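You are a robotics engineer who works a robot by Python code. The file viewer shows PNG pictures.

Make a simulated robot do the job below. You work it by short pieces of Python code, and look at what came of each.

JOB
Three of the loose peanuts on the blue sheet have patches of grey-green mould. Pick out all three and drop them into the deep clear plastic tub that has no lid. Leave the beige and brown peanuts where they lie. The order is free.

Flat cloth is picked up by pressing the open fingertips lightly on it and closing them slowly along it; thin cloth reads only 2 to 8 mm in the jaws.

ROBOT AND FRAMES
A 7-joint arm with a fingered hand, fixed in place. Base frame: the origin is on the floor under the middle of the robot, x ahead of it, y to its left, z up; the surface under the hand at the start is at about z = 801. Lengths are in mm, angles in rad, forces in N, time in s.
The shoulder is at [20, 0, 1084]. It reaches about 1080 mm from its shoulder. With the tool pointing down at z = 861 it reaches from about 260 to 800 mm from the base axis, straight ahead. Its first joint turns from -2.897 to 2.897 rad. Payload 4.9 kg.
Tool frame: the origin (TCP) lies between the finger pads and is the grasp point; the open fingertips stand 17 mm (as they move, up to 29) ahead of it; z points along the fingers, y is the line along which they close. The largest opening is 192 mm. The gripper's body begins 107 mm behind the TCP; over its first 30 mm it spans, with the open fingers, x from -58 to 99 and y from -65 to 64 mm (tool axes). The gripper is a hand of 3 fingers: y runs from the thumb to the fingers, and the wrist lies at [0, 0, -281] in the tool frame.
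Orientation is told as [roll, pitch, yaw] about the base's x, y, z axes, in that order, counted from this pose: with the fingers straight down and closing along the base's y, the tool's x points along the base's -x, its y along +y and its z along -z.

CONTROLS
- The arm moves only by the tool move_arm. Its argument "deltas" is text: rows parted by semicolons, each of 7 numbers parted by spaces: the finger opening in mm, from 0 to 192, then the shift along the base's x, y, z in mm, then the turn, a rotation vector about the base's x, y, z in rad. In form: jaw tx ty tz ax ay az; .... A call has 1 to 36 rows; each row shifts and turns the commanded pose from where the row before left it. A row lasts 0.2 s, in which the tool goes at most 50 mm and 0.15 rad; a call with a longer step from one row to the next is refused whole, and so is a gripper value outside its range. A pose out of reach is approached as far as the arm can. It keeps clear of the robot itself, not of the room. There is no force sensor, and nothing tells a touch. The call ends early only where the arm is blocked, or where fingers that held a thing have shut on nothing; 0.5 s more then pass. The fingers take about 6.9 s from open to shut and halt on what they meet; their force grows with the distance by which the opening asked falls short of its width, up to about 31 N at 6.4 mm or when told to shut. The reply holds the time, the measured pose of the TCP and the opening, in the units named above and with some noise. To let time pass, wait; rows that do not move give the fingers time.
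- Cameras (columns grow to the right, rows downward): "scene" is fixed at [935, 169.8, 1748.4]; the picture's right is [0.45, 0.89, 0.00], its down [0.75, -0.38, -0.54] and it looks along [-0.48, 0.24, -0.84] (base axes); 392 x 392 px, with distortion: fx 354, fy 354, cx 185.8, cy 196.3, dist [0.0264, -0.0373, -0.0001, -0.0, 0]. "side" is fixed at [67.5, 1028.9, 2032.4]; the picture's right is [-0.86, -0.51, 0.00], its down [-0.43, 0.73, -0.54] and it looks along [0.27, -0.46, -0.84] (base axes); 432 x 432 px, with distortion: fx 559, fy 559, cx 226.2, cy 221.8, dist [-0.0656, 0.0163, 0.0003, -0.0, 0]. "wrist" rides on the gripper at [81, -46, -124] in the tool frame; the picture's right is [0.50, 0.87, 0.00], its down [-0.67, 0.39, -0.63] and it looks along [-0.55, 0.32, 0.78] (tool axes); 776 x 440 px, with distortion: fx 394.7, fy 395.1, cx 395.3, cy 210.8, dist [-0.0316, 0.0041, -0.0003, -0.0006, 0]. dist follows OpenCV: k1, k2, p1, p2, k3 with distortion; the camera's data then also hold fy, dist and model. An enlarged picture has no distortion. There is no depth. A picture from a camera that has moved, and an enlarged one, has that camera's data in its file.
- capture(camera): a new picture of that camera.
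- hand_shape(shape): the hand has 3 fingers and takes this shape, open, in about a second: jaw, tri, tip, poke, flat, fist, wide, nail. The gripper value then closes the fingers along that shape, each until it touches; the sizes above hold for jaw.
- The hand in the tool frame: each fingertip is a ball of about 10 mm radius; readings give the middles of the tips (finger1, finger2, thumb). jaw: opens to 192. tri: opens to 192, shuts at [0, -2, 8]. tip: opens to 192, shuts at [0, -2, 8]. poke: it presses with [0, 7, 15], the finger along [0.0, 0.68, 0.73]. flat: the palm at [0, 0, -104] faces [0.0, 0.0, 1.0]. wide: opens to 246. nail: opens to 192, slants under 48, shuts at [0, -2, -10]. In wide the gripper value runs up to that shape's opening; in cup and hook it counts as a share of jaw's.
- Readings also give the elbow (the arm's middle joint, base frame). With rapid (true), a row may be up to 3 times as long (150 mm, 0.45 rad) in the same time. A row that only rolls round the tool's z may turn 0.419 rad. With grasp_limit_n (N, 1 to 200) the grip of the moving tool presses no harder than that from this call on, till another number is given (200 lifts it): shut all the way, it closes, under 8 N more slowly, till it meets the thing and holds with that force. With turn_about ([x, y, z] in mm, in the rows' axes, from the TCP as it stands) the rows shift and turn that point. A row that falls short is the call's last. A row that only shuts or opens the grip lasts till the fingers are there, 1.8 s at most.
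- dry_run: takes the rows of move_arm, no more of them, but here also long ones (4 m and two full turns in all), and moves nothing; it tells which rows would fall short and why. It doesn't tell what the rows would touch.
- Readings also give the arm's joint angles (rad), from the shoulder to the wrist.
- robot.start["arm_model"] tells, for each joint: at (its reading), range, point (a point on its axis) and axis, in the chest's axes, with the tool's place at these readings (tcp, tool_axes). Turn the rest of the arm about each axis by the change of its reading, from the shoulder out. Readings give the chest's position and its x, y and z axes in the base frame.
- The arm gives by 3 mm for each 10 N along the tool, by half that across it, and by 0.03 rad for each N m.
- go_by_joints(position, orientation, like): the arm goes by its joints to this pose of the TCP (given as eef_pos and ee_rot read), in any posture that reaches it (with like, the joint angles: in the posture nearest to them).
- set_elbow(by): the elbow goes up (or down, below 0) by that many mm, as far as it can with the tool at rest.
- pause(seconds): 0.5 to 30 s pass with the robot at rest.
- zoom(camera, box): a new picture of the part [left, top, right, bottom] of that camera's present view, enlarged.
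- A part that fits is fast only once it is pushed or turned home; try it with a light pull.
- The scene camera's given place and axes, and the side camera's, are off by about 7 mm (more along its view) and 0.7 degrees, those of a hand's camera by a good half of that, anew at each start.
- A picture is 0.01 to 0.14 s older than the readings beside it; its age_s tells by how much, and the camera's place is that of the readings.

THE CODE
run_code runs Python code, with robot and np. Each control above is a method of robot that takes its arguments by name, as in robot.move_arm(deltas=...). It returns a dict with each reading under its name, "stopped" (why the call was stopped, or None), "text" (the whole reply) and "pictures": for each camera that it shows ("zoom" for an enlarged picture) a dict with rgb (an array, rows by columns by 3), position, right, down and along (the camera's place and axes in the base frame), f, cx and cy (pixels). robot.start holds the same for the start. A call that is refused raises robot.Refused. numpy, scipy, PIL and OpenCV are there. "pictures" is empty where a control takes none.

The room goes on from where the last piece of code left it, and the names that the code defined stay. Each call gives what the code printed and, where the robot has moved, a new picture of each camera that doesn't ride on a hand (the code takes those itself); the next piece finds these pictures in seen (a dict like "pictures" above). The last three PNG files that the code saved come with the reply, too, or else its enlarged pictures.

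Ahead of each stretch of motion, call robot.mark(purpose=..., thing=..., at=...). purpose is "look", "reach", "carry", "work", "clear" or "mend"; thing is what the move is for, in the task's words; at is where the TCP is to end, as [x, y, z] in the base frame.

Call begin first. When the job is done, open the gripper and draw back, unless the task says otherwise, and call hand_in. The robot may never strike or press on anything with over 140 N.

Request:
begin()

```text
The code runs in /workdir/runs/start0.
time_s: 0.0
eef_pos: [571.2, 242.7, 1165.4]
ee_rot: [-0.001, 0.001, -0.001]
width: 191.7
shape: jaw
fingertips: [[91.8, 53.2, 7.8], [-91.0, 52.0, 8.1], [0.6, -105.8, 7.7]]
joint angles: [-0.527, 0.476, -0.155, 1.241, 0.0, 1.581, -1.044]
elbow: [172.3, 89.9, 1405.4]
chest position: [-0.4, 0.6, 1084.4]
chest axes: [[1.0, -0.0002, -0.0001], [0.0002, 1.0, -0.0001], [0.0001, 0.0001, 1.0]]
at 0 s; pictures: scene, side
```

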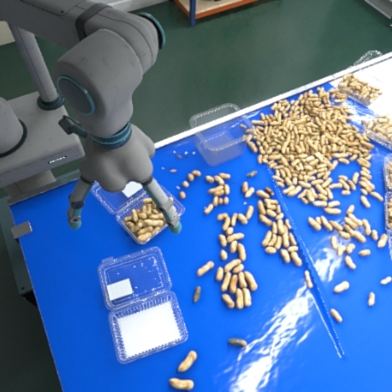

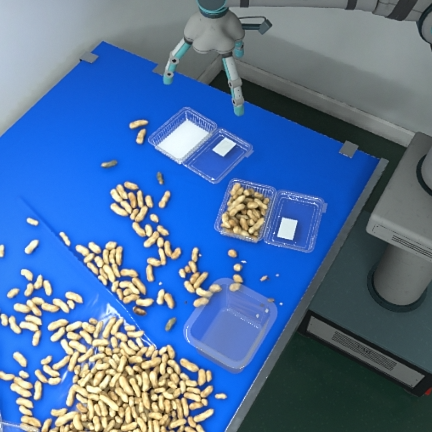

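```python
from PIL import Image
import cv2
print(robot.start.keys())
print(robot.start['arm_model'])
def save(p,name,scale=1):
    im=Image.fromarray(np.asarray(p['rgb']).astype(np.uint8))
    if scale!=1: im=im.resize((int(im.width*scale),int(im.height*scale)),Image.LANCZOS)
    im.save(name)
w=robot.capture(camera='wrist')
print(w['text'])
for k,v in w['pictures'].items(): print(k,{a:b for a,b in v.items() if a!='rgb'})
for k,v in robot.start['pictures'].items(): print(k,{a:b for a,b in v.items() if a!='rgb'})
save(w['pictures']['wrist'],'w0.png',1.5)
save(robot.start['pictures']['scene'],'s0.png',2.5)
save(robot.start['pictures']['side'],'d0.png',2.5)
```

```text
dict_keys(['stopped', 'text', 'time_s', 'eef_pos', 'ee_rot', 'width', 'shape', 'fingertips', 'joint angles', 'elbow', 'chest position', 'chest axes', 'pictures', 'arm_model'])
{'at': [-0.52726, 0.4763, -0.15603, 1.24093, -0.00017, 1.58057, -1.04336], 'range': [[-2.86234, 2.86234], [-1.46608, 2.05949], [-0.45379, 1.65806], [0.03491, 2.56563], [-2.86234, 2.86234], [-2.00713, 2.00713], [-3.00197, 3.00197]], 'point': [[19.9, -0.1, -173.2], [19.9, -0.1, 0.2], [91.6, 41.6, 161.0], [173.3, 89.2, 320.2], [289.4, 156.8, 361.1], [571.3, 242.0, 363.9], [571.3, 242.0, 293.9]], 'axis': [[0.0001, 0.0001, -1.0], [-0.5032, 0.8642, 0.0], [-0.5032, 0.8642, 0.0], [-0.5032, 0.8642, 0.0], [0.8642, 0.5031, 0.0098], [-0.5032, 0.8642, -0.0001], [0.0001, 0.0, -1.0]], 'slides': [False, False, False, False, False, False, False], 'tcp': [571.3, 242.0, 82.8], 'tool_axes': [[-1.0, 0.0002, -0.0001], [0.0002, 1.0, 0.0], [0.0001, 0.0, -1.0]]}
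taken
wrist {'position': array([ 490.5,  195.7, 1289. ]), 'right': array([-5.012e-01,  8.653e-01,  7.000e-04]), 'down': array([0.6715, 0.3884, 0.6311]), 'along': array([ 0.5459,  0.3167, -0.7757]), 'f': 394.7, 'cx': 395.3, 'cy': 210.8, 'fy': 395.1, 'dist': array([-0.0316,  0.0041, -0.0003, -0.0006,  0.    ]), 'model': 'radial', 'age_s': 0.022}
scene {'position': array([ 935. ,  169.8, 1748.4]), 'right': array([0.4524, 0.8918, 0.    ]), 'down': array([ 0.7515, -0.3812, -0.5385]), 'along': array([-0.4802,  0.2436, -0.8427]), 'f': 354.0, 'cx': 185.8, 'cy': 196.3, 'fy': 354.0, 'dist': array([ 0.0264, -0.0373, -0.0001, -0.    ,  0.    ]), 'model': 'radial', 'age_s': 0.108}
wrist {'position': array([ 490.5,  195.7, 1289. ]), 'right': array([-5.012e-01,  8.653e-01,  7.000e-04]), 'down': array([0.6715, 0.3884, 0.6311]), 'along': array([ 0.5459,  0.3167, -0.7757]), 'f': 394.7, 'cx': 395.3, 'cy': 210.8, 'fy': 395.1, 'dist': array([-0.0316,  0.0041, -0.0003, -0.0006,  0.    ]), 'model': 'radial', 'age_s': 0.022}
side {'position': array([  67.5, 1028.9, 2032.4]), 'right': array([-0.8595, -0.5112,  0.    ]), 'down': array([-0.4316,  0.7257, -0.5358]), 'along': array([ 0.2739, -0.4605, -0.8443]), 'f': 559.0, 'cx': 226.2, 'cy': 221.8, 'fy': 559.0, 'dist': array([-0.0656,  0.0163,  0.0003, -0.    ,  0.    ]), 'model': 'radial', 'age_s': 0.113}
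at 0 s; pictures: w0.png, s0.png, d0.png
```

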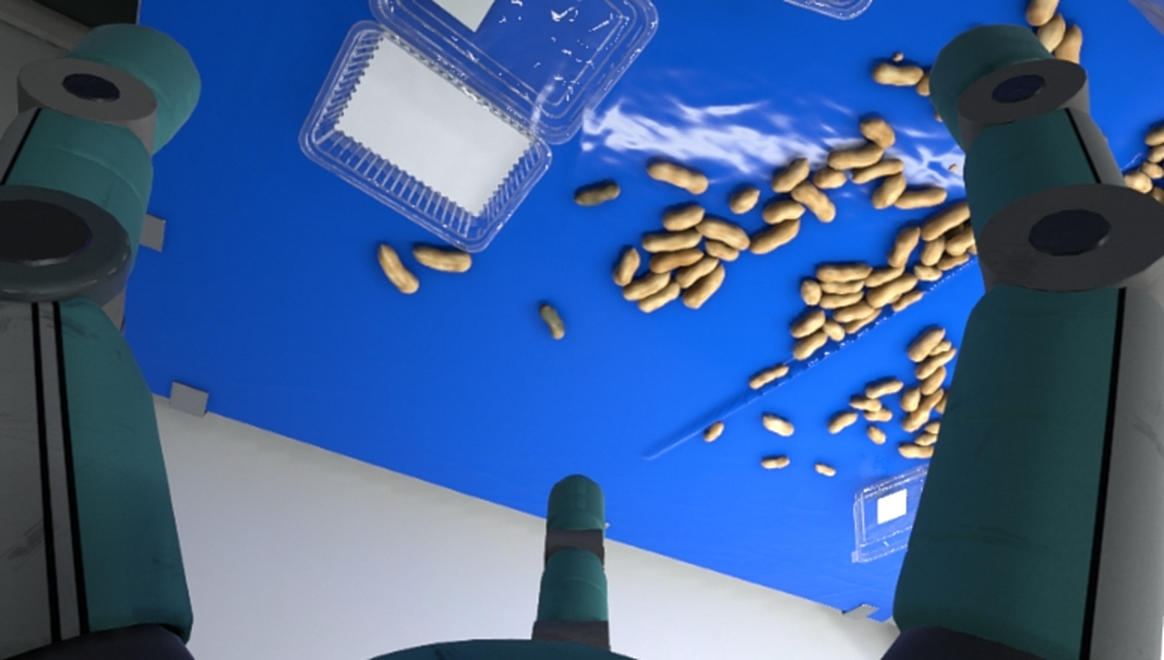

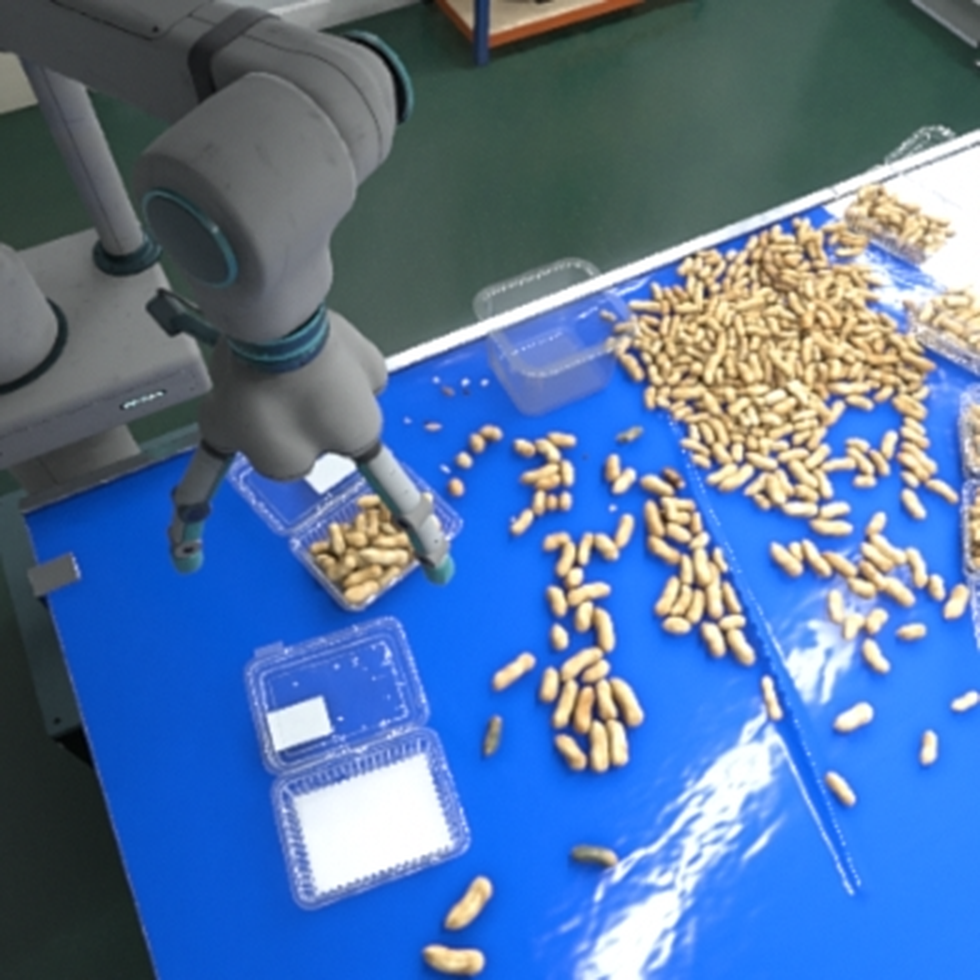

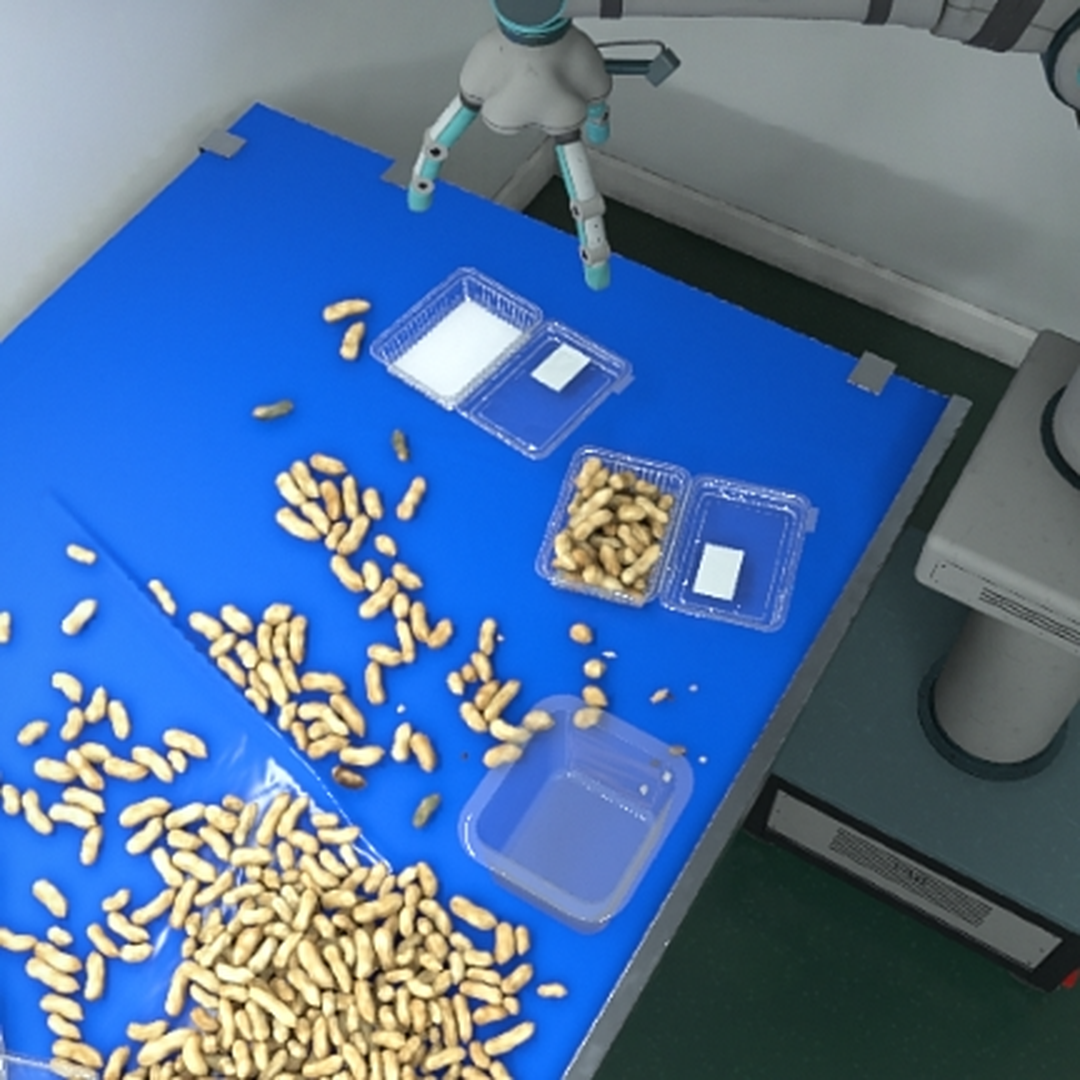

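```python
Z={}
def zoom(cam,c,h,name=None):
    r=robot.zoom(camera=cam,box=[int(c[0]-h),int(c[1]-h),int(c[0]+h),int(c[1]+h)])
    p=r['pictures']['zoom']
    if name: Z[name]=p
    return p
def mont(ps,name,sz=400,cols=3):
    ims=[cv2.resize(np.asarray(p['rgb']).astype(np.uint8),(sz,sz),interpolation=cv2.INTER_CUBIC) for p in ps]
    while len(ims)%cols: ims.append(np.zeros_like(ims[0]))
    Image.fromarray(np.vstack([np.hstack(ims[i:i+cols]) for i in range(0,len(ims),cols)])).save(name)
ps=[zoom('side',(109,164),30,'dA'),zoom('side',(160,178),30,'dB'),zoom('side',(160,320),36,'dC'),
zoom('scene',(237,342),30,'sA'),zoom('scene',(197,294),30,'sB'),zoom('scene',(255,178),30,'sC')]
for p in ps: print(p['rgb'].shape,{a:b for a,b in p.items() if a!='rgb'})
mont(ps,'m.png',432)
ps=[zoom('wrist',(368,213),36,'wA'),zoom('wrist',(398,129),36,'wB')]
for p in ps: print(p['rgb'].shape,{a:b for a,b in p.items() if a!='rgb'})
mont(ps,'m2.png',600,2)
```

```text
(432, 432, 3) {'position': array([  67.5, 1028.9, 2032.4]), 'right': array([-0.8595, -0.5112,  0.    ]), 'down': array([-0.4316,  0.7257, -0.5358]), 'along': array([ 0.2739, -0.4605, -0.8443]), 'f': 3971.9, 'cx': 1052.3, 'cy': 628.8, 'age_s': 0.113}
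(432, 432, 3) {'position': array([  67.5, 1028.9, 2032.4]), 'right': array([-0.8595, -0.5112,  0.    ]), 'down': array([-0.4316,  0.7257, -0.5358]), 'along': array([ 0.2739, -0.4605, -0.8443]), 'f': 4005.5, 'cx': 691.6, 'cy': 530.6, 'age_s': 0.113}
(432, 432, 3) {'position': array([  67.5, 1028.9, 2032.4]), 'right': array([-0.8595, -0.5112,  0.    ]), 'down': array([-0.4316,  0.7257, -0.5358]), 'along': array([ 0.2739, -0.4605, -0.8443]), 'f': 3320.0, 'cx': 610.7, 'cy': -369.8, 'age_s': 0.113}
(392, 392, 3) {'position': array([ 935. ,  169.8, 1748.4]), 'right': array([0.4524, 0.8918, 0.    ]), 'down': array([ 0.7515, -0.3812, -0.5385]), 'along': array([-0.4802,  0.2436, -0.8427]), 'f': 2317.8, 'cx': -138.2, 'cy': -754.8, 'age_s': 0.108}
(392, 392, 3) {'position': array([ 935. ,  169.8, 1748.4]), 'right': array([0.4524, 0.8918, 0.    ]), 'down': array([ 0.7515, -0.3812, -0.5385]), 'along': array([-0.4802,  0.2436, -0.8427]), 'f': 2314.5, 'cx': 122.7, 'cy': -441.5, 'age_s': 0.108}
(392, 392, 3) {'position': array([ 935. ,  169.8, 1748.4]), 'right': array([0.4524, 0.8918, 0.    ]), 'down': array([ 0.7515, -0.3812, -0.5385]), 'along': array([-0.4802,  0.2436, -0.8427]), 'f': 2314.5, 'cx': -255.9, 'cy': 315.4, 'age_s': 0.108}
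(443, 776, 3) {'position': array([ 490.5,  195.7, 1289. ]), 'right': array([-5.012e-01,  8.653e-01,  7.000e-04]), 'down': array([0.6715, 0.3884, 0.6311]), 'along': array([ 0.5459,  0.3167, -0.7757]), 'f': 2426.4, 'cx': 556.0, 'cy': 207.8, 'age_s': 0.022}
(443, 776, 3) {'position': array([ 490.5,  195.7, 1289. ]), 'right': array([-5.012e-01,  8.653e-01,  7.000e-04]), 'down': array([0.6715, 0.3884, 0.6311]), 'along': array([ 0.5459,  0.3167, -0.7757]), 'f': 2414.7, 'cx': 371.1, 'cy': 722.2, 'age_s': 0.022}
at 0 s; pictures: m.png, m2.png
```

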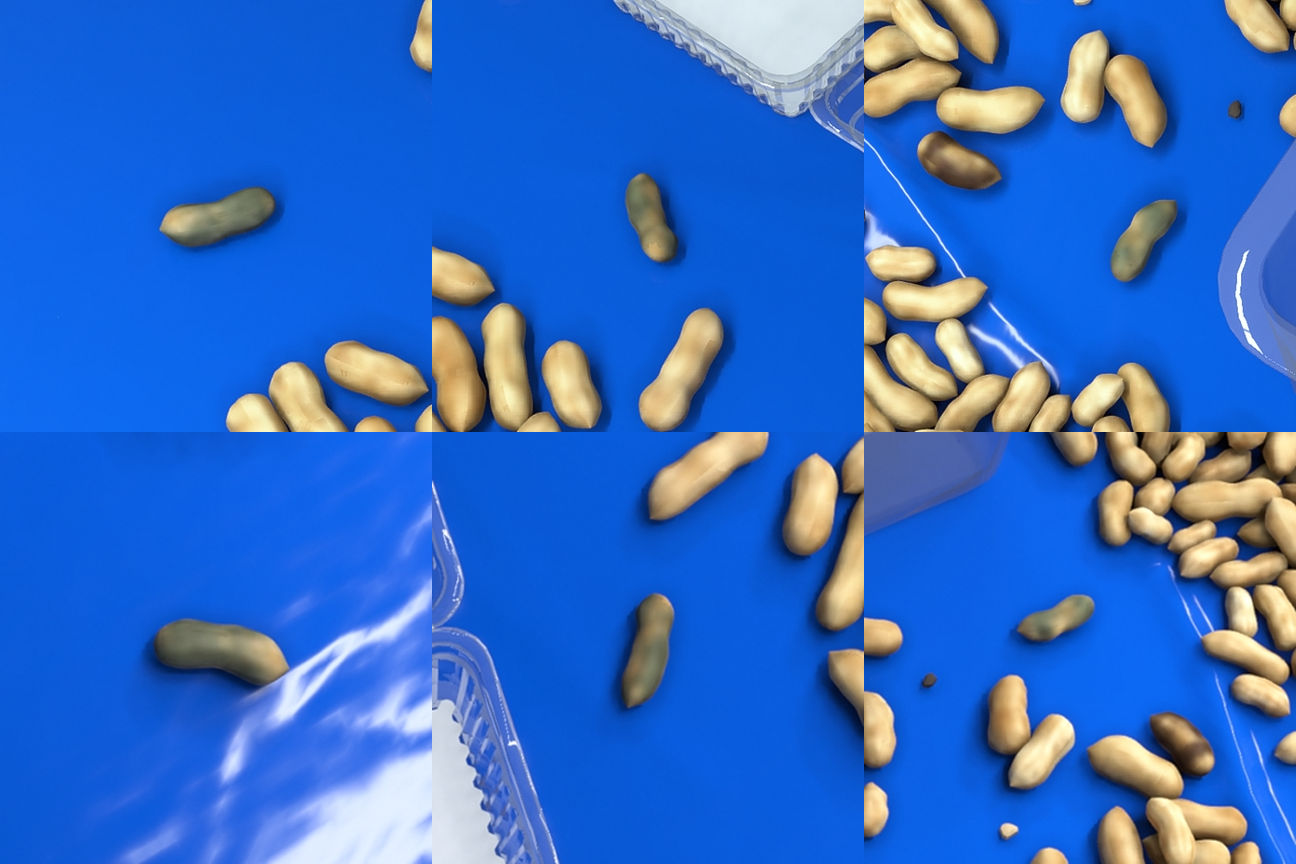

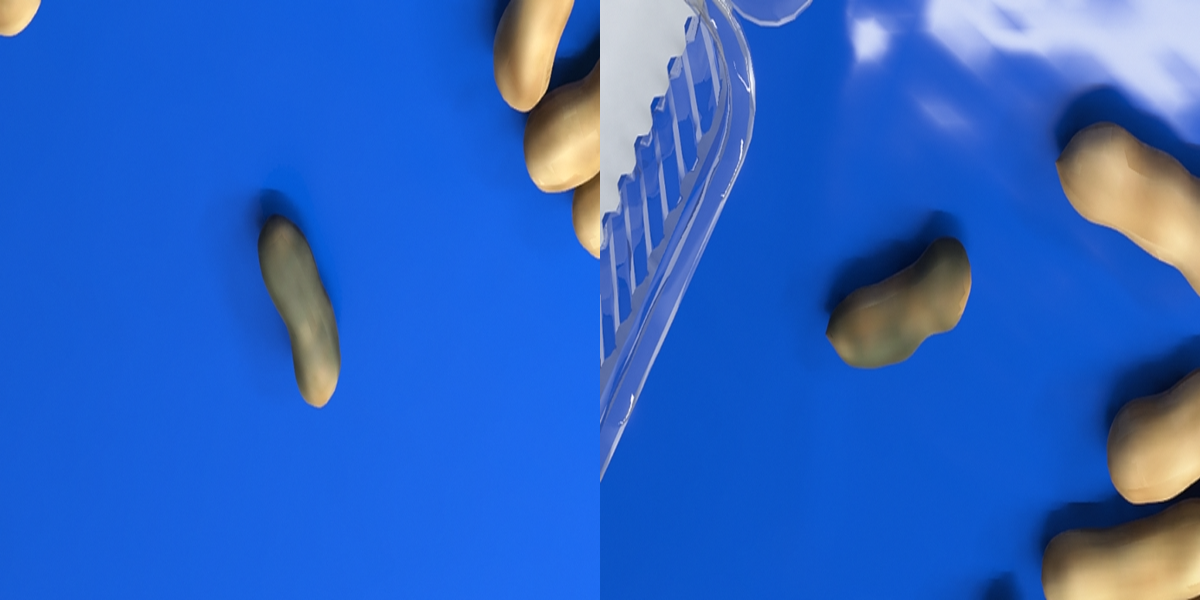

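```python
from scipy import ndimage as ndi
from scipy.spatial.transform import Rotation as Rot
def ray(p,u,v):
    fx=p['f'];fy=p.get('fy',fx)
    if 'dist' in p:
        K=np.array([[fx,0,p['cx']],[0,fy,p['cy']],[0,0,1]])
        x,y=cv2.undistortPoints(np.array([[[u,v]]],float),K,np.array(p['dist'],float))[0,0]
    else: x,y=(u-p['cx'])/fx,(v-p['cy'])/fy
    d=np.array(p['along'])+x*np.array(p['right'])+y*np.array(p['down'])
    return np.array(p['position'],float),d/np.linalg.norm(d)
def onz(p,u,v,z):
    o,d=ray(p,u,v); return o+d*(z-o[2])/d[2]
def proj(p,X):
    X=np.atleast_2d(X)-np.array(p['position'])
    c=np.stack([X@np.array(p['right']),X@np.array(p['down']),X@np.array(p['along'])],1)
    fx=p['f'];fy=p.get('fy',fx)
    K=np.array([[fx,0,p['cx']],[0,fy,p['cy']],[0,0,1]])
    return cv2.projectPoints(c,np.zeros(3),np.zeros(3),K,np.array(p.get('dist',np.zeros(5)),float))[0][:,0]
def tri(rs):
    A=np.zeros((3,3));b=np.zeros(3)
    for o,d in rs:
        M=np.eye(3)-np.outer(d,d);A+=M;b+=M@o
    X=np.linalg.solve(A,b)
    return X,[float(np.linalg.norm(np.cross(X-o,d))) for o,d in rs]
def blob(p,uv):
    im=np.asarray(p['rgb']).astype(int)
    m=(im[...,2]-im[...,0])<25
    m&=(im[...,0]>0.6*im[...,2])
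    m=ndi.binary_opening(m,iterations=2)
    l,n=ndi.label(m)
    cs=ndi.center_of_mass(m,l,range(1,n+1))
    i=np.argmin([np.hypot(c[1]-uv[0],c[0]-uv[1]) for c in cs])+1
    return l==i
def meas(p,uv,z):
    m=blob(p,uv);vs,us=np.nonzero(m)
    P=np.array([onz(p,u,v,z) for u,v in zip(us[::3],vs[::3])])[:,:2]
    c=P.mean(0);w,V=np.linalg.eigh(np.cov((P-c).T));a=V[:,1];b=V[:,0]
    s=(P-c)@a;t=(P-c)@b
    return dict(c=c.round(1),ang=round(np.degrees(np.arctan2(a[1],a[0]))%180,1),L=round(np.ptp(s),1),W=round(np.ptp(t),1),uv=(us.mean(),vs.mean()))
seeds={'dA':(218,217),'dB':(218,218),'dC':(278,240),'sA':(200,198),'sB':(196,198),'sC':(175,168),'wA':(388,228),'wB':(388,225)}
M={k:meas(Z[k],uv,808) for k,uv in seeds.items()}
for k in M: print(k,M[k])
for n in 'ABC':
    ks=[k for k in M if k[1]==n]
    print(n,tri([ray(Z[k],*M[k]['uv']) for k in ks]))
    if len(ks)==3:
        for kk in [(0,1),(0,2),(1,2)]: print('  ',[ks[i] for i in kk],tri([ray(Z[ks[i]],*M[ks[i]]['uv']) for i in kk]))
ps=[zoom('side',(225,325),66,'dT'),zoom('scene',(225,140),50,'sT')]
save(ps[0],'dT.png',2);save(ps[1],'sT.png',2)
```

```text
dA {'c': array([842.3, 364. ]), 'ang': np.float64(50.6), 'L': np.float64(44.9), 'W': np.float64(21.8), 'uv': (np.float64(218.0864075266155), np.float64(217.2436246595692))}
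dB {'c': array([691.8, 332.3]), 'ang': np.float64(138.9), 'L': np.float64(42.7), 'W': np.float64(14.1), 'uv': (np.float64(217.83047690014902), np.float64(218.50335320417287))}
dC {'c': array([432.8, 670. ]), 'ang': np.float64(91.0), 'L': np.float64(37.6), 'W': np.float64(14.3), 'uv': (np.float64(277.26836471022517), np.float64(238.3624953857512))}
sA {'c': array([841.9, 361.8]), 'ang': np.float64(53.0), 'L': np.float64(45.9), 'W': np.float64(17.2), 'uv': (np.float64(200.47733680329645), np.float64(197.64129256126654))}
sB {'c': array([689.9, 327.8]), 'ang': np.float64(138.6), 'L': np.float64(43.3), 'W': np.float64(14.6), 'uv': (np.float64(195.77615489130434), np.float64(197.7530570652174))}
sC {'c': array([419.4, 674.1]), 'ang': np.float64(92.6), 'L': np.float64(38.4), 'W': np.float64(14.6), 'uv': (np.float64(175.03203074951955), np.float64(169.3472133247918))}
wA {'c': array([856.2, 358.5]), 'ang': np.float64(50.1), 'L': np.float64(47.8), 'W': np.float64(18.2), 'uv': (np.float64(389.99815134335716), np.float64(227.54239585900913))}
wB {'c': array([705.4, 325.6]), 'ang': np.float64(138.8), 'L': np.float64(42.1), 'W': np.float64(16.6), 'uv': (np.float64(391.3366598180217), np.float64(227.97133352900892))}
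A (array([845.42706578, 360.38438938, 811.05496938]), [5.644325321392335, 3.251568826326387, 7.8437294220253255])
   ['dA', 'sA'] (array([842.44423313, 362.72957441, 806.70384417]), [0.8912781495877244, 0.8912781495874327])
   ['dA', 'wA'] (array([851.76564731, 359.3024846 , 803.97146852]), [5.893585284717096, 5.89358528471713])
   ['sA', 'wA'] (array([843.98542881, 355.8364227 , 823.91506797]), [2.719408262019082, 2.719408262019067])
B (array([695.53839286, 327.65807773, 810.20877554]), [6.107898785977753, 4.88657809058017, 8.781381633501281])
   ['dB', 'sB'] (array([691.1219519 , 329.62469448, 806.302166  ]), [2.3000632952866047, 2.3000632952865785])
   ['dB', 'wB'] (array([702.50449779, 326.73644105, 799.96825257]), [5.9282163986114, 5.928216398611451])
   ['sB', 'wB'] (array([695.84771626, 322.06781084, 829.12786017]), [2.0805569373938977, 2.0805569373940043])
C (array([427.40147432, 670.80354213, 818.46006625]), [3.2184135912212914, 3.2184135912213745])
at 0 s; pictures: dT.png, sT.png
```

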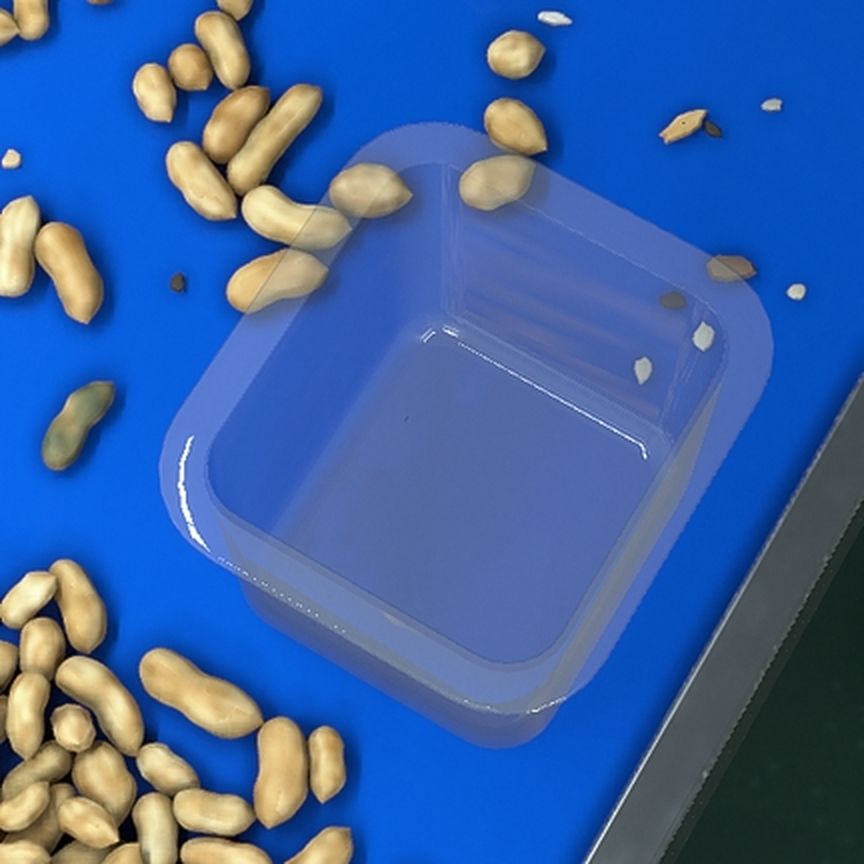

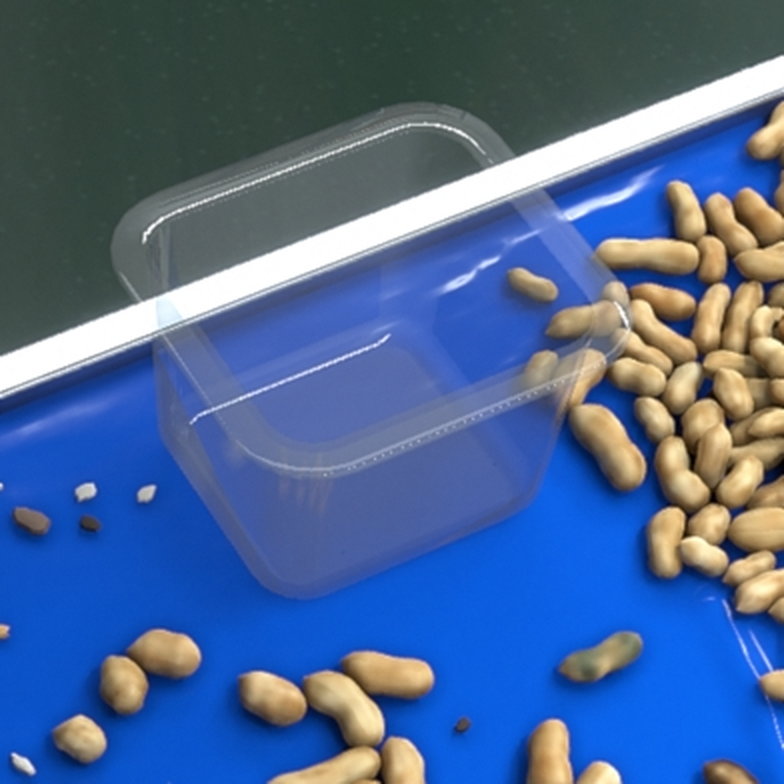

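```python
dT=[(405,125),(770,310),(545,708),(165,500)]; sT=[(290,475),(120,215),(440,102),(632,340)]
cs=[]
for a,b in zip(dT,sT):
    X,e=tri([ray(Z['dT'],a[0]/2,a[1]/2),ray(Z['sT'],b[0]/2,b[1]/2)]);cs.append(X);print(X.round(),np.round(e,1))
print('rim centre',np.mean(cs,0))
S0=robot.start['pictures']['scene'];D0=robot.start['pictures']['side'];W0=robot.start['pictures']['wrist']
for nm,s,d in [('tray ++',(468,845),(372,352)),('tray +-',(300,905),(467,268)),('tray -+',(432,730),(452,408)),('lid -+',(398,618),(540,458)),('full ++',(352,610),(585,447))]:
    print(nm,tri([ray(S0,s[0]/2.5,s[1]/2.5),ray(D0,d[0]/2.5,d[1]/2.5)]))
ps=[zoom('side',(218,60),60,'dH'),zoom('scene',(122,170),68,'sH'),zoom('side',(236,95),26),zoom('scene',(170,215),24)]
mont(ps,'m.png',600,2)
R0=np.diag([-1.,1,-1])
def Rof(rpy): return Rot.from_euler('xyz',rpy).as_matrix()@R0
def Rpose(yaw,tilt=0,az=0):
    a=np.radians(az); ax=np.array([np.sin(a),-np.cos(a),0])
    return Rot.from_rotvec(ax*np.radians(tilt)).as_matrix()@Rot.from_euler('z',yaw,degrees=True).as_matrix()@R0
print(Rpose(21,28,51))
p0=np.array(robot.start['eef_pos']);Rs=Rof(robot.start['ee_rot'])
def dry(p,R,pf=None,Rf=None):
    pf=p0 if pf is None else pf; Rf=Rs if Rf is None else Rf
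    d=np.array(p)-pf; rv=Rot.from_matrix(R@Rf.T).as_rotvec()
    return robot.dry_run(deltas='40 '+' '.join('%.4f'%x for x in [*d,*rv]))['text']
for t in (20,24,27,30,33): print('A',t,dry([855,368,825],Rpose(21,t,51)))
print('B',dry([698,327,825],Rpose(-41)))
print('C',dry([427,671,825],Rpose(92)))
```

```text
[359. 554. 925.] [3.9 3.9]
[218. 555. 936.] [5.1 5.1]
[216. 706. 932.] [4.6 4.6]
[358. 709. 923.] [2.3 2.3]
rim centre [287.8620022  631.16085494 929.01233242]
tray ++ (array([780.98333355, 252.85338343, 831.91114999]), [1.0110302106858742, 1.0110302106858915])
tray +- (array([758.06874902,  88.86988743, 832.56014375]), [2.819167862139564, 2.8191678621396465])
tray -+ (array([661.7433034 , 271.17988125, 827.59370824]), [0.9899749407979156, 0.9899749407979237])
lid -+ (array([536.81882081, 290.308156  , 844.53663196]), [1.138241753564046, 1.1382417535640783])
full ++ (array([504.02659357, 249.92364522, 840.79680323]), [2.4983938137886867, 2.498393813788698])
[[-0.86978599 -0.39519968  0.29544803]
 [-0.27958839  0.88809702  0.36484793]
 [-0.4065743   0.23473578 -0.88294759]]
A 20 would fall short: row 1 (row 1: the arm is stretched; short by 74.0 mm and 0.087 rad; no clear posture reaches the last pose from here; it does with the tool turned by [0.192, -0.471, -0.087] rad about the base axes)
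fingertips at the last pose, as now bent (base frame): [[755.0, 389.0, 801.0], [919.0, 447.0, 855.0], [897.0, 273.0, 800.0]]
A 24 would fall short: row 1 (row 1: the arm is stretched; short by 41.0 mm and 0.052 rad; no clear posture reaches the last pose from here; it does with the tool turned by [0.209, -0.471, -0.105] rad about the base axes)
fingertips at the last pose, as now bent (base frame): [[756.0, 390.0, 797.0], [917.0, 445.0, 862.0], [898.0, 275.0, 797.0]]
A 27 would fall short: row 1 (row 1: the arm is stretched; short by 18.0 mm and 0.017 rad; no clear posture reaches the last pose from here; it does with the tool turned by [0.105, -0.227, -0.052] rad about the base axes)
fingertips at the last pose, as now bent (base frame): [[757.0, 391.0, 795.0], [916.0, 443.0, 867.0], [899.0, 276.0, 795.0]]
A 30 every row is in reach
fingertips at the last pose, as now bent (base frame): [[758.0, 393.0, 793.0], [915.0, 442.0, 872.0], [900.0, 277.0, 792.0]]
A 33 every row is in reach
fingertips at the last pose, as now bent (base frame): [[759.0, 394.0, 791.0], [913.0, 440.0, 877.0], [901.0, 278.0, 790.0]]
B every row is in reach
fingertips at the last pose, as now bent (base frame): [[664.0, 426.0, 818.0], [802.0, 307.0, 818.0], [629.0, 246.0, 818.0]]
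C every row is in reach
fingertips at the last pose, as now bent (base frame): [[377.0, 578.0, 818.0], [371.0, 759.0, 818.0], [533.0, 674.0, 818.0]]
at 0 s; pictures: scene, side, m.png
```

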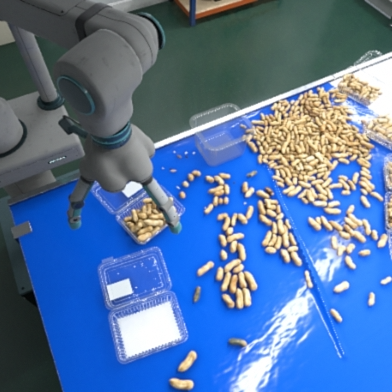

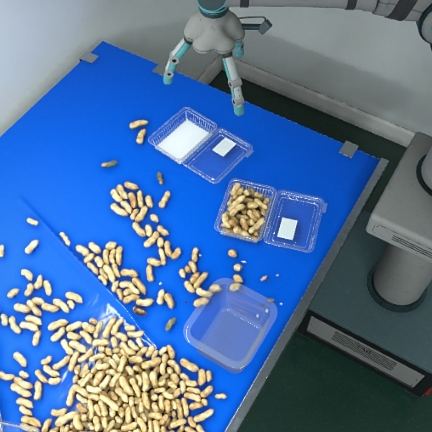

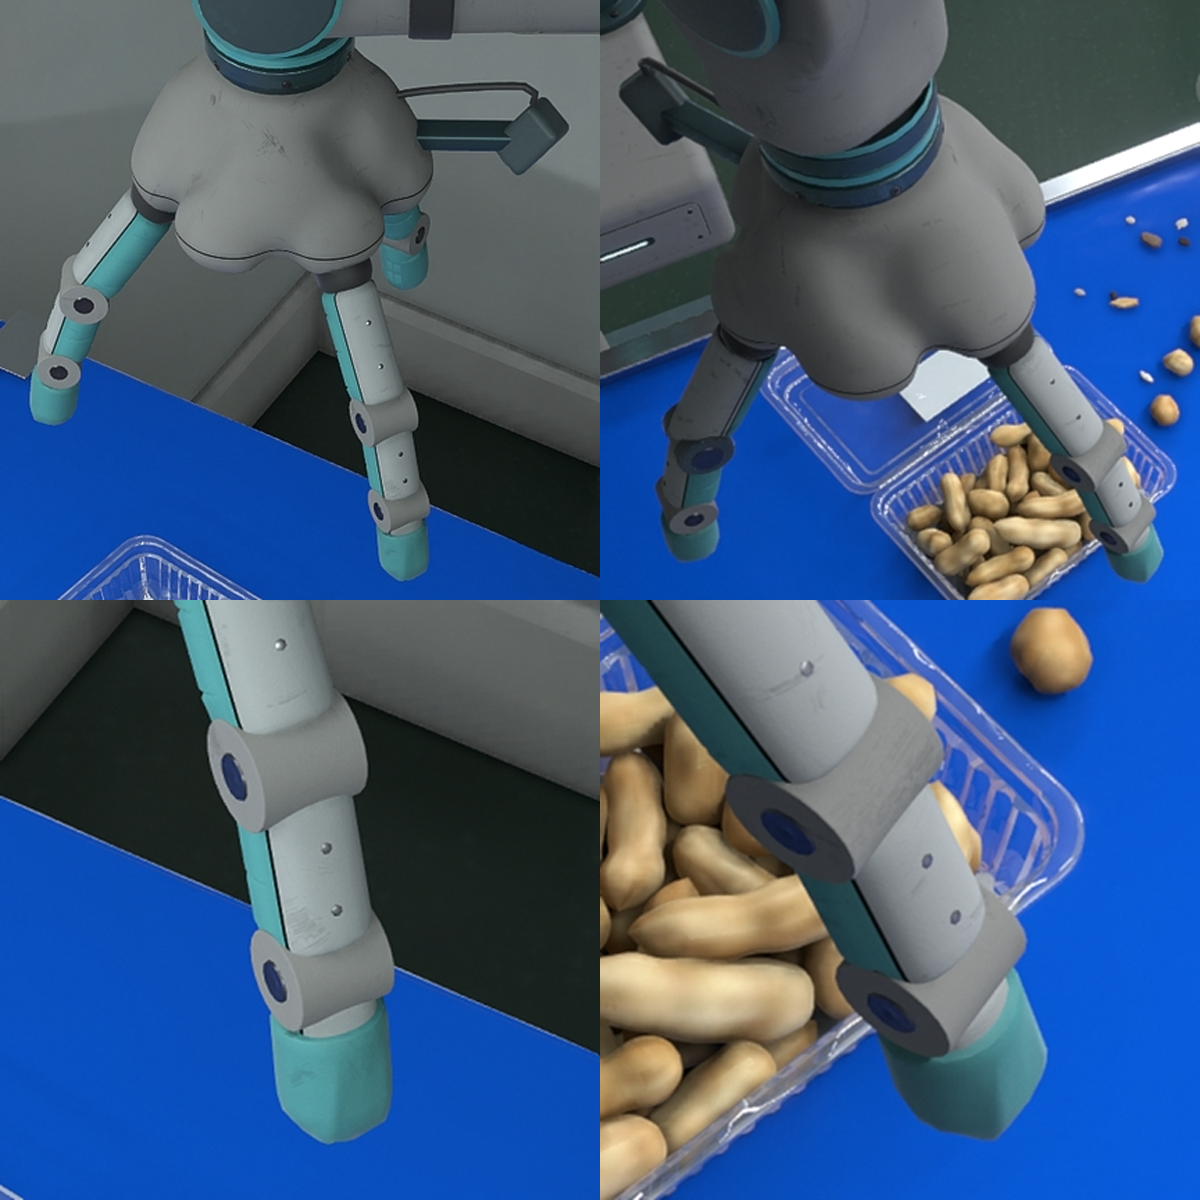

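```python
ps=[zoom('side',(168,74),18),zoom('side',(239,105),18),zoom('side',(239,50),18),zoom('scene',(74,218),18)]
mont(ps,'m.png',500,2)
p=zoom('wrist',(384,360),56);save(p,'w.png',1.3)
def ortho(p,x0,x1,y0,y1,z,s=2,grid=50):
    xs=np.arange(x0,x1,1/s);ys=np.arange(y1,y0,-1/s)
    X,Y=np.meshgrid(xs,ys)
    P=np.stack([X.ravel(),Y.ravel(),np.full(X.size,z)],1)-np.array(p['position'])
    c=np.stack([P@np.array(p['right']),P@np.array(p['down']),P@np.array(p['along'])],1)
    x=c[:,0]/c[:,2];y=c[:,1]/c[:,2];k=np.array(p.get('dist',np.zeros(5)));r2=x*x+y*y;g=1+k[0]*r2+k[1]*r2*r2
    u=p['f']*(x*g+2*k[2]*x*y+k[3]*(r2+2*x*x))+p['cx'];v=p.get('fy',p['f'])*(y*g+k[2]*(r2+2*y*y)+2*k[3]*x*y)+p['cy']
    u[c[:,2]<=0]=-10
    im=cv2.remap(np.asarray(p['rgb']).astype(np.uint8),u.reshape(X.shape).astype(np.float32),v.reshape(X.shape).astype(np.float32),cv2.INTER_CUBIC)
    if grid:
        for gx in range(int(np.ceil(x0/grid))*grid,int(x1),grid):
            cv2.line(im,(int((gx-x0)*s),0),(int((gx-x0)*s),im.shape[0]),(255,255,0),1);cv2.putText(im,str(gx),(int((gx-x0)*s)+2,12),0,0.4,(255,255,255))
        for gy in range(int(np.ceil(y0/grid))*grid,int(y1),grid):
            cv2.line(im,(0,int((y1-gy)*s)),(im.shape[1],int((y1-gy)*s)),(255,255,0),1);cv2.putText(im,str(gy),(2,int((y1-gy)*s)-2),0,0.4,(255,255,255))
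    return im
pz=zoom('scene',(190,300),90)
Image.fromarray(ortho(pz,560,940,160,480,808,2.5)).save('o.png')
# reference pictures of the untouched table
REF={}
for nm,(cam,c,h) in {'d1':('side',(150,180),80),'d2':('side',(170,300),80),'d3':('side',(90,350),80),'s1':('scene',(190,310),80),'s2':('scene',(240,180),80),'s3':('scene',(310,160),80)}.items():
    REF[nm]=(cam,c,h,zoom(cam,c,h))
```

```text
at 0 s; pictures: m.png, w.png, o.png
```

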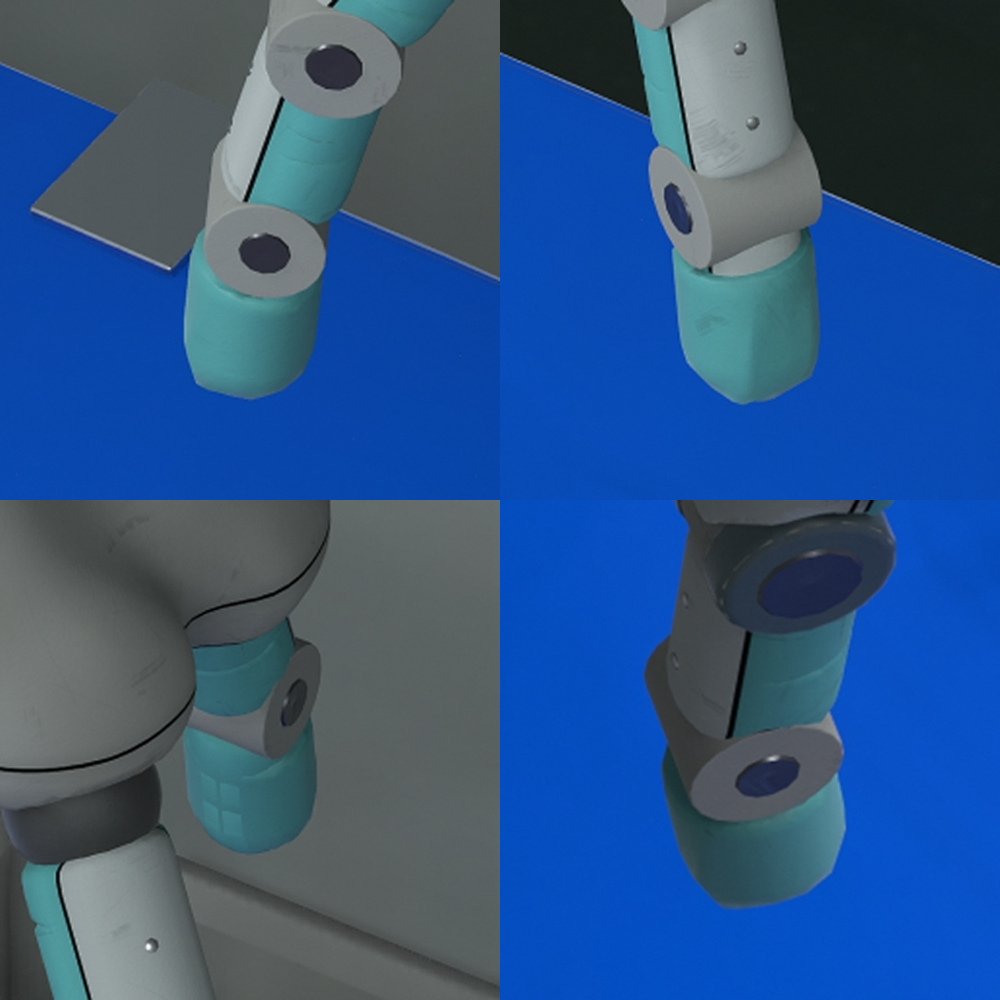

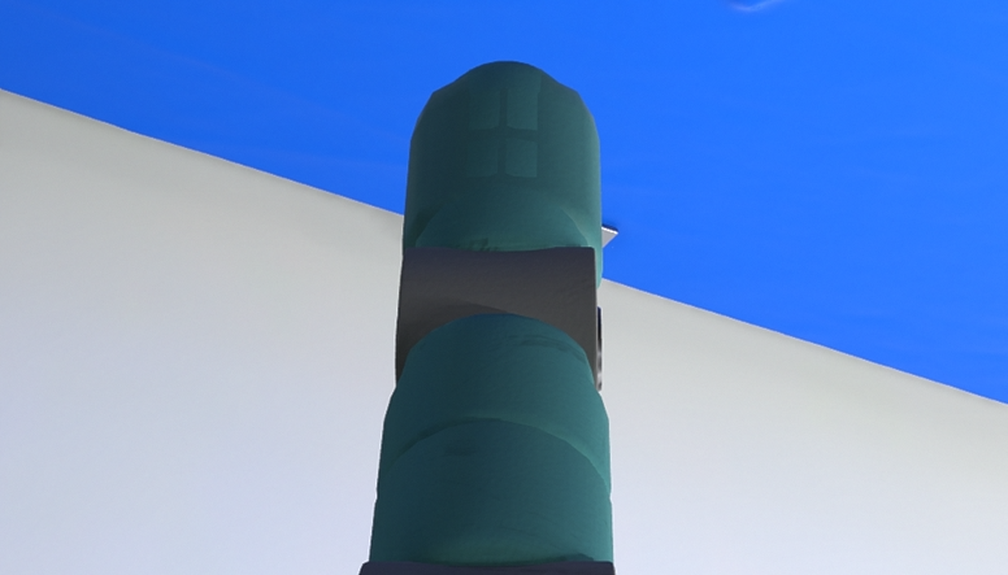

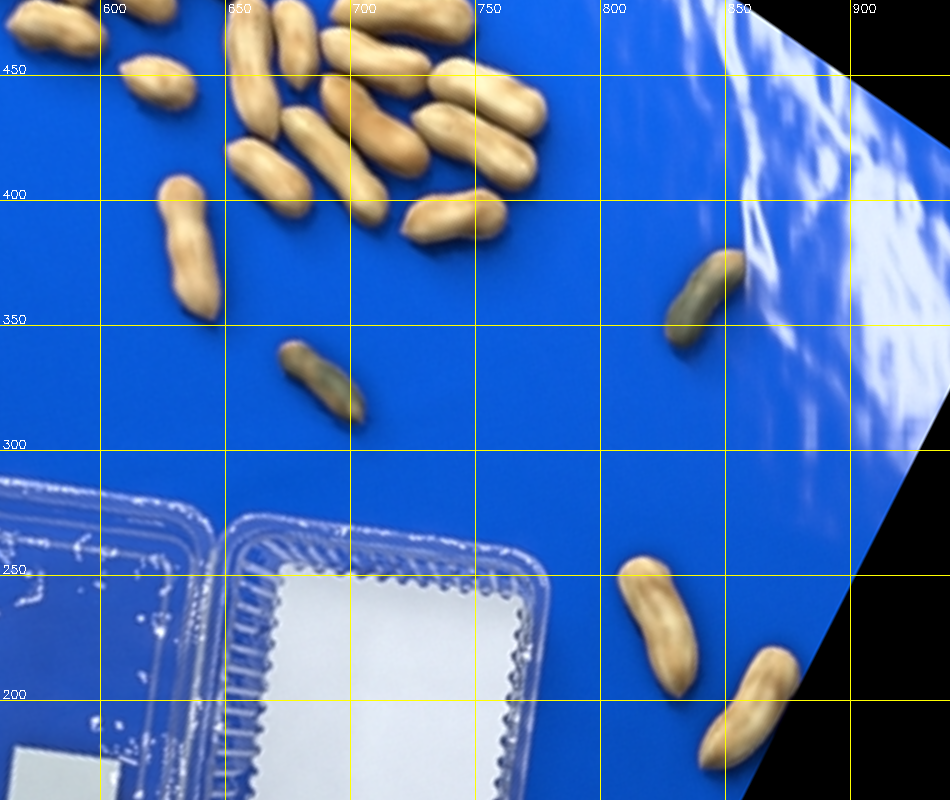

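```python
from scipy.spatial.transform import Slerp
from scipy.special import comb
ST=dict(p=np.array([571.2,242.3,1166.0]),R=Rpose(0),w=192.0)
LOG=[]
def show(r):
    print({k:r[k] for k in ('stopped','time_s','eef_pos','ee_rot','width','fingertips','joint angles')})
def plan(ctrl,R1,w,n=None,vmax=40,rspan=(0,1),wspan=(0,1)):
    P=np.array([ST['p']]+[np.array(c,float) for c in ctrl]);k=len(P)-1
    t=np.linspace(0,1,600)
    C=sum(comb(k,i)*((1-t)**(k-i)*t**i)[:,None]*P[i] for i in range(k+1))
    s=np.r_[0,np.cumsum(np.linalg.norm(np.diff(C,axis=0),axis=1))];L=s[-1]
    ang=Rot.from_matrix(R1@ST['R'].T).magnitude()
    if n is None: n=int(max(3,np.ceil(1.5*L/vmax),np.ceil(1.5*ang/0.12/(rspan[1]-rspan[0]))))
    u=np.linspace(0,1,n+1);e=3*u**2-2*u**3
    pts=np.stack([np.interp(e*L,s,C[:,j]) for j in range(3)],1)
    sl=Slerp([0,1],Rot.from_matrix([ST['R'],R1]))
    Rr=sl(np.clip((e-rspan[0])/(rspan[1]-rspan[0]),0,1))
    ws=ST['w']+(w-ST['w'])*np.clip((u-wspan[0])/(wspan[1]-wspan[0]),0,1)
    rows=[]
    for i in range(n):
        rv=(Rr[i+1]*Rr[i].inv()).as_rotvec();d=pts[i+1]-pts[i]
        rows.append('%.2f %.3f %.3f %.3f %.5f %.5f %.5f'%(ws[i+1],*d,*rv))
    return '; '.join(rows),pts,Rr
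def go(ctrl,R1,w,extra={},**kw):
    rows,pts,Rr=plan(ctrl,R1,w,**kw)
    d=robot.dry_run(deltas=rows)['text']
    if 'every row is in reach' not in d:
        print('NOT MOVED',d);return None
    r=robot.move_arm(deltas=rows,**extra)
    ST.update(p=pts[-1].copy(),R=R1,w=w);LOG.append(r);show(r);print('cmd',ST['p'])
    return r
VIEWS=[dict(pic=W0,p=ST['p'].copy(),R=ST['R'].copy(),zooms={'A':Z['wA'],'B':Z['wB']})]
robot.mark(purpose='reach',thing='mouldy peanut',at=[698,327,819])
r=go([[690,325,1060],[701,331,890]],Rpose(-41),46,n=24,rspan=(0,0.9))
w=robot.capture(camera='wrist')['pictures']['wrist'];save(w,'w.png',1.5)
```

```text
{'stopped': None, 'time_s': 5.3, 'eef_pos': [700.2, 331.1, 889.8], 'ee_rot': [0.004, -0.001, -0.712], 'width': 49.0, 'fingertips': [[30.1, 17.7, 7.5], [-30.2, 18.8, 7.3], [0.5, -31.9, 7.0]], 'joint angles': [-0.543, 1.08, -0.059, 0.782, 0.0, 1.337, -0.316]}
cmd [701. 331. 890.]
at 5 s; pictures: scene, side, w.png
```

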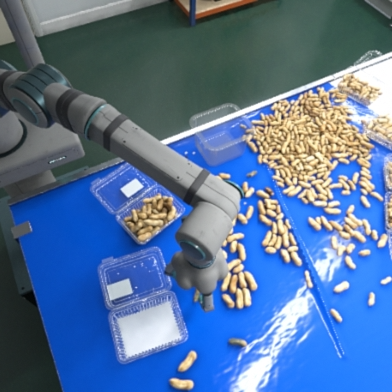

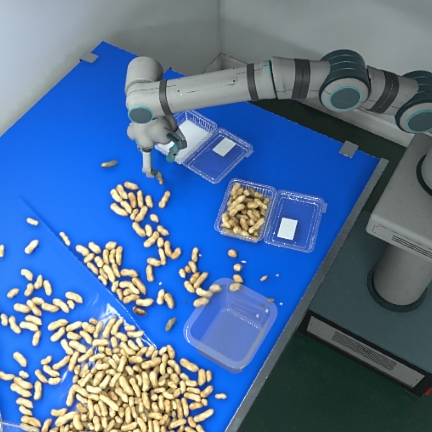

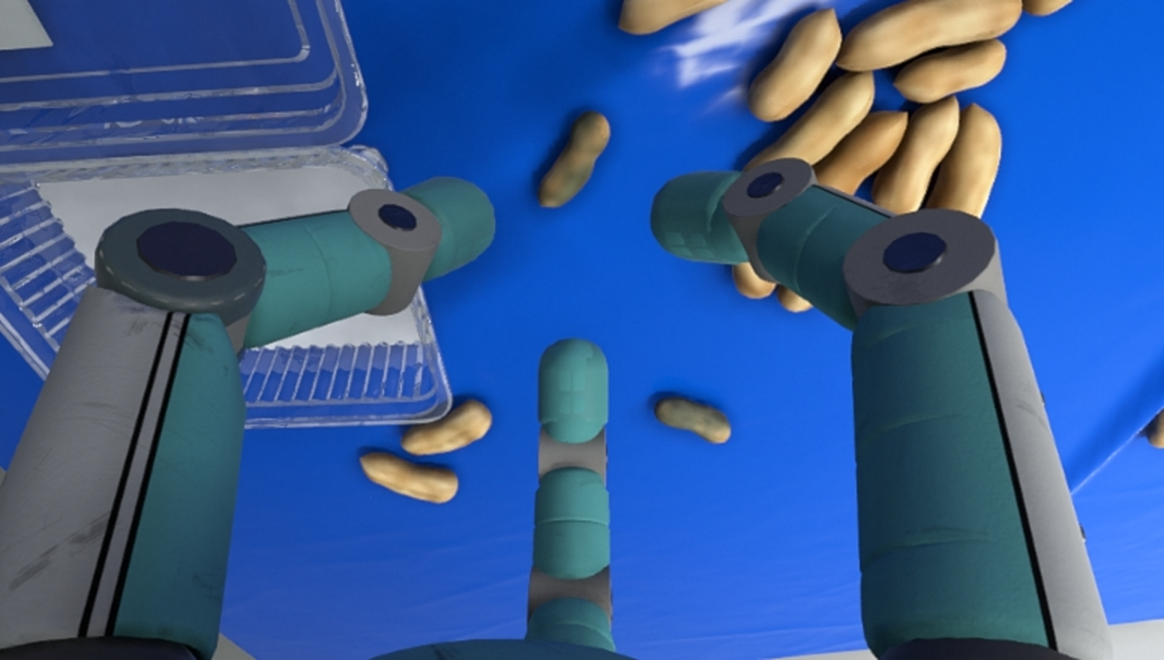

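```python
def wview(n=12):
    ws=[robot.capture(camera='wrist') for i in range(n)]
    ps=[x['pictures']['wrist'] for x in ws]
    avg={k:np.mean([p[k] for p in ps],0) for k in ('position','right','down','along')}
    sd=np.std([p['position'] for p in ps],0)
    p=dict(ps[-1]);p.update(avg);p['rgb']=np.mean([q['rgb'] for q in ps],0).astype(np.uint8)
    return p,avg,sd,ws[-1]
w,avg,sd,last=wview();print(avg,sd,list(last.keys()))
def wzoom(X,h,w,avg):
    uv=proj(w,X)[0];p=dict(zoom('wrist',uv,h));p.update(avg);return p
zb=wzoom([698,327,808],50,w,avg);za=wzoom([850,360,808],40,w,avg)
VIEWS.append(dict(pic=w,p=ST['p'].copy(),R=ST['R'].copy(),zooms={'A':za,'B':zb}))
for nm,z,X in (('B',zb,[698,327,808]),('A',za,[850,360,808])):
    m=meas(z,proj(z,X)[0],808);print(nm,m)
    print(tri([ray(z,*m['uv']),ray(Z['w'+nm],*M['w'+nm]['uv'])]))
def drawtips(p,pos,R,tips,s=1.5,rad=9.5):
    im=cv2.resize(np.asarray(p['rgb']).astype(np.uint8),None,fx=s,fy=s,interpolation=cv2.INTER_CUBIC)
    for t in tips:
        c=pos+R@np.array(t);d=c-p['position'];d/=np.linalg.norm(d);a=np.cross(d,[0,0,1.]);a/=np.linalg.norm(a);b=np.cross(d,a)
        th=np.linspace(0,2*np.pi,60);uv=proj(p,c+rad*(np.outer(np.cos(th),a)+np.outer(np.sin(th),b)))
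        cv2.polylines(im,[np.round(((uv+.5)*s-.5)*16).astype(np.int32)],True,(255,255,0),1,cv2.LINE_AA,4)
    return im
Image.fromarray(np.vstack([drawtips(w,np.array(r['eef_pos']),Rof(r['ee_rot']),r['fingertips']),drawtips(W0,p0,Rs,robot.start['fingertips'])])).save('w.png')
Image.fromarray(np.vstack([zb['rgb'],za['rgb']]).astype(np.uint8)).save('m.png')
a=zoom('side',proj(D0,[700,330,860])[0],30);b=zoom('scene',proj(S0,[700,330,860])[0],36)
Image.fromarray(np.hstack([drawtips(a,np.array(r['eef_pos']),Rof(r['ee_rot']),r['fingertips'],600/432),drawtips(b,np.array(r['eef_pos']),Rof(r['ee_rot']),r['fingertips'],600/392)])).save('o.png')
```

```text
{'position': array([ 609.5,  348.5, 1014. ]), 'right': array([0.1859, 0.9826, 0.0014]), 'down': array([ 0.7611, -0.1449,  0.6322]), 'along': array([ 0.6214, -0.1164, -0.7748])} [0. 0. 0.] ['stopped', 'text', 'taken', 'pictures']
B {'c': array([700.6, 324.7]), 'ang': np.float64(139.5), 'L': np.float64(42.7), 'W': np.float64(15.2), 'uv': (np.float64(376.3654661016949), np.float64(243.1691935911017))}
(array([702.07714945, 324.9554928 , 809.73789995]), [2.3189976392177085, 2.3189976392177356])
A {'c': array([853. , 356.8]), 'ang': np.float64(46.4), 'L': np.float64(49.3), 'W': np.float64(23.5), 'uv': (np.float64(368.8542243767313), np.float64(238.19677977839336))}
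(array([855.74491584, 357.66713139, 806.83327704]), [1.3088625975746382, 1.3088625975749437])
at 5 s; pictures: w.png, m.png, o.png
```

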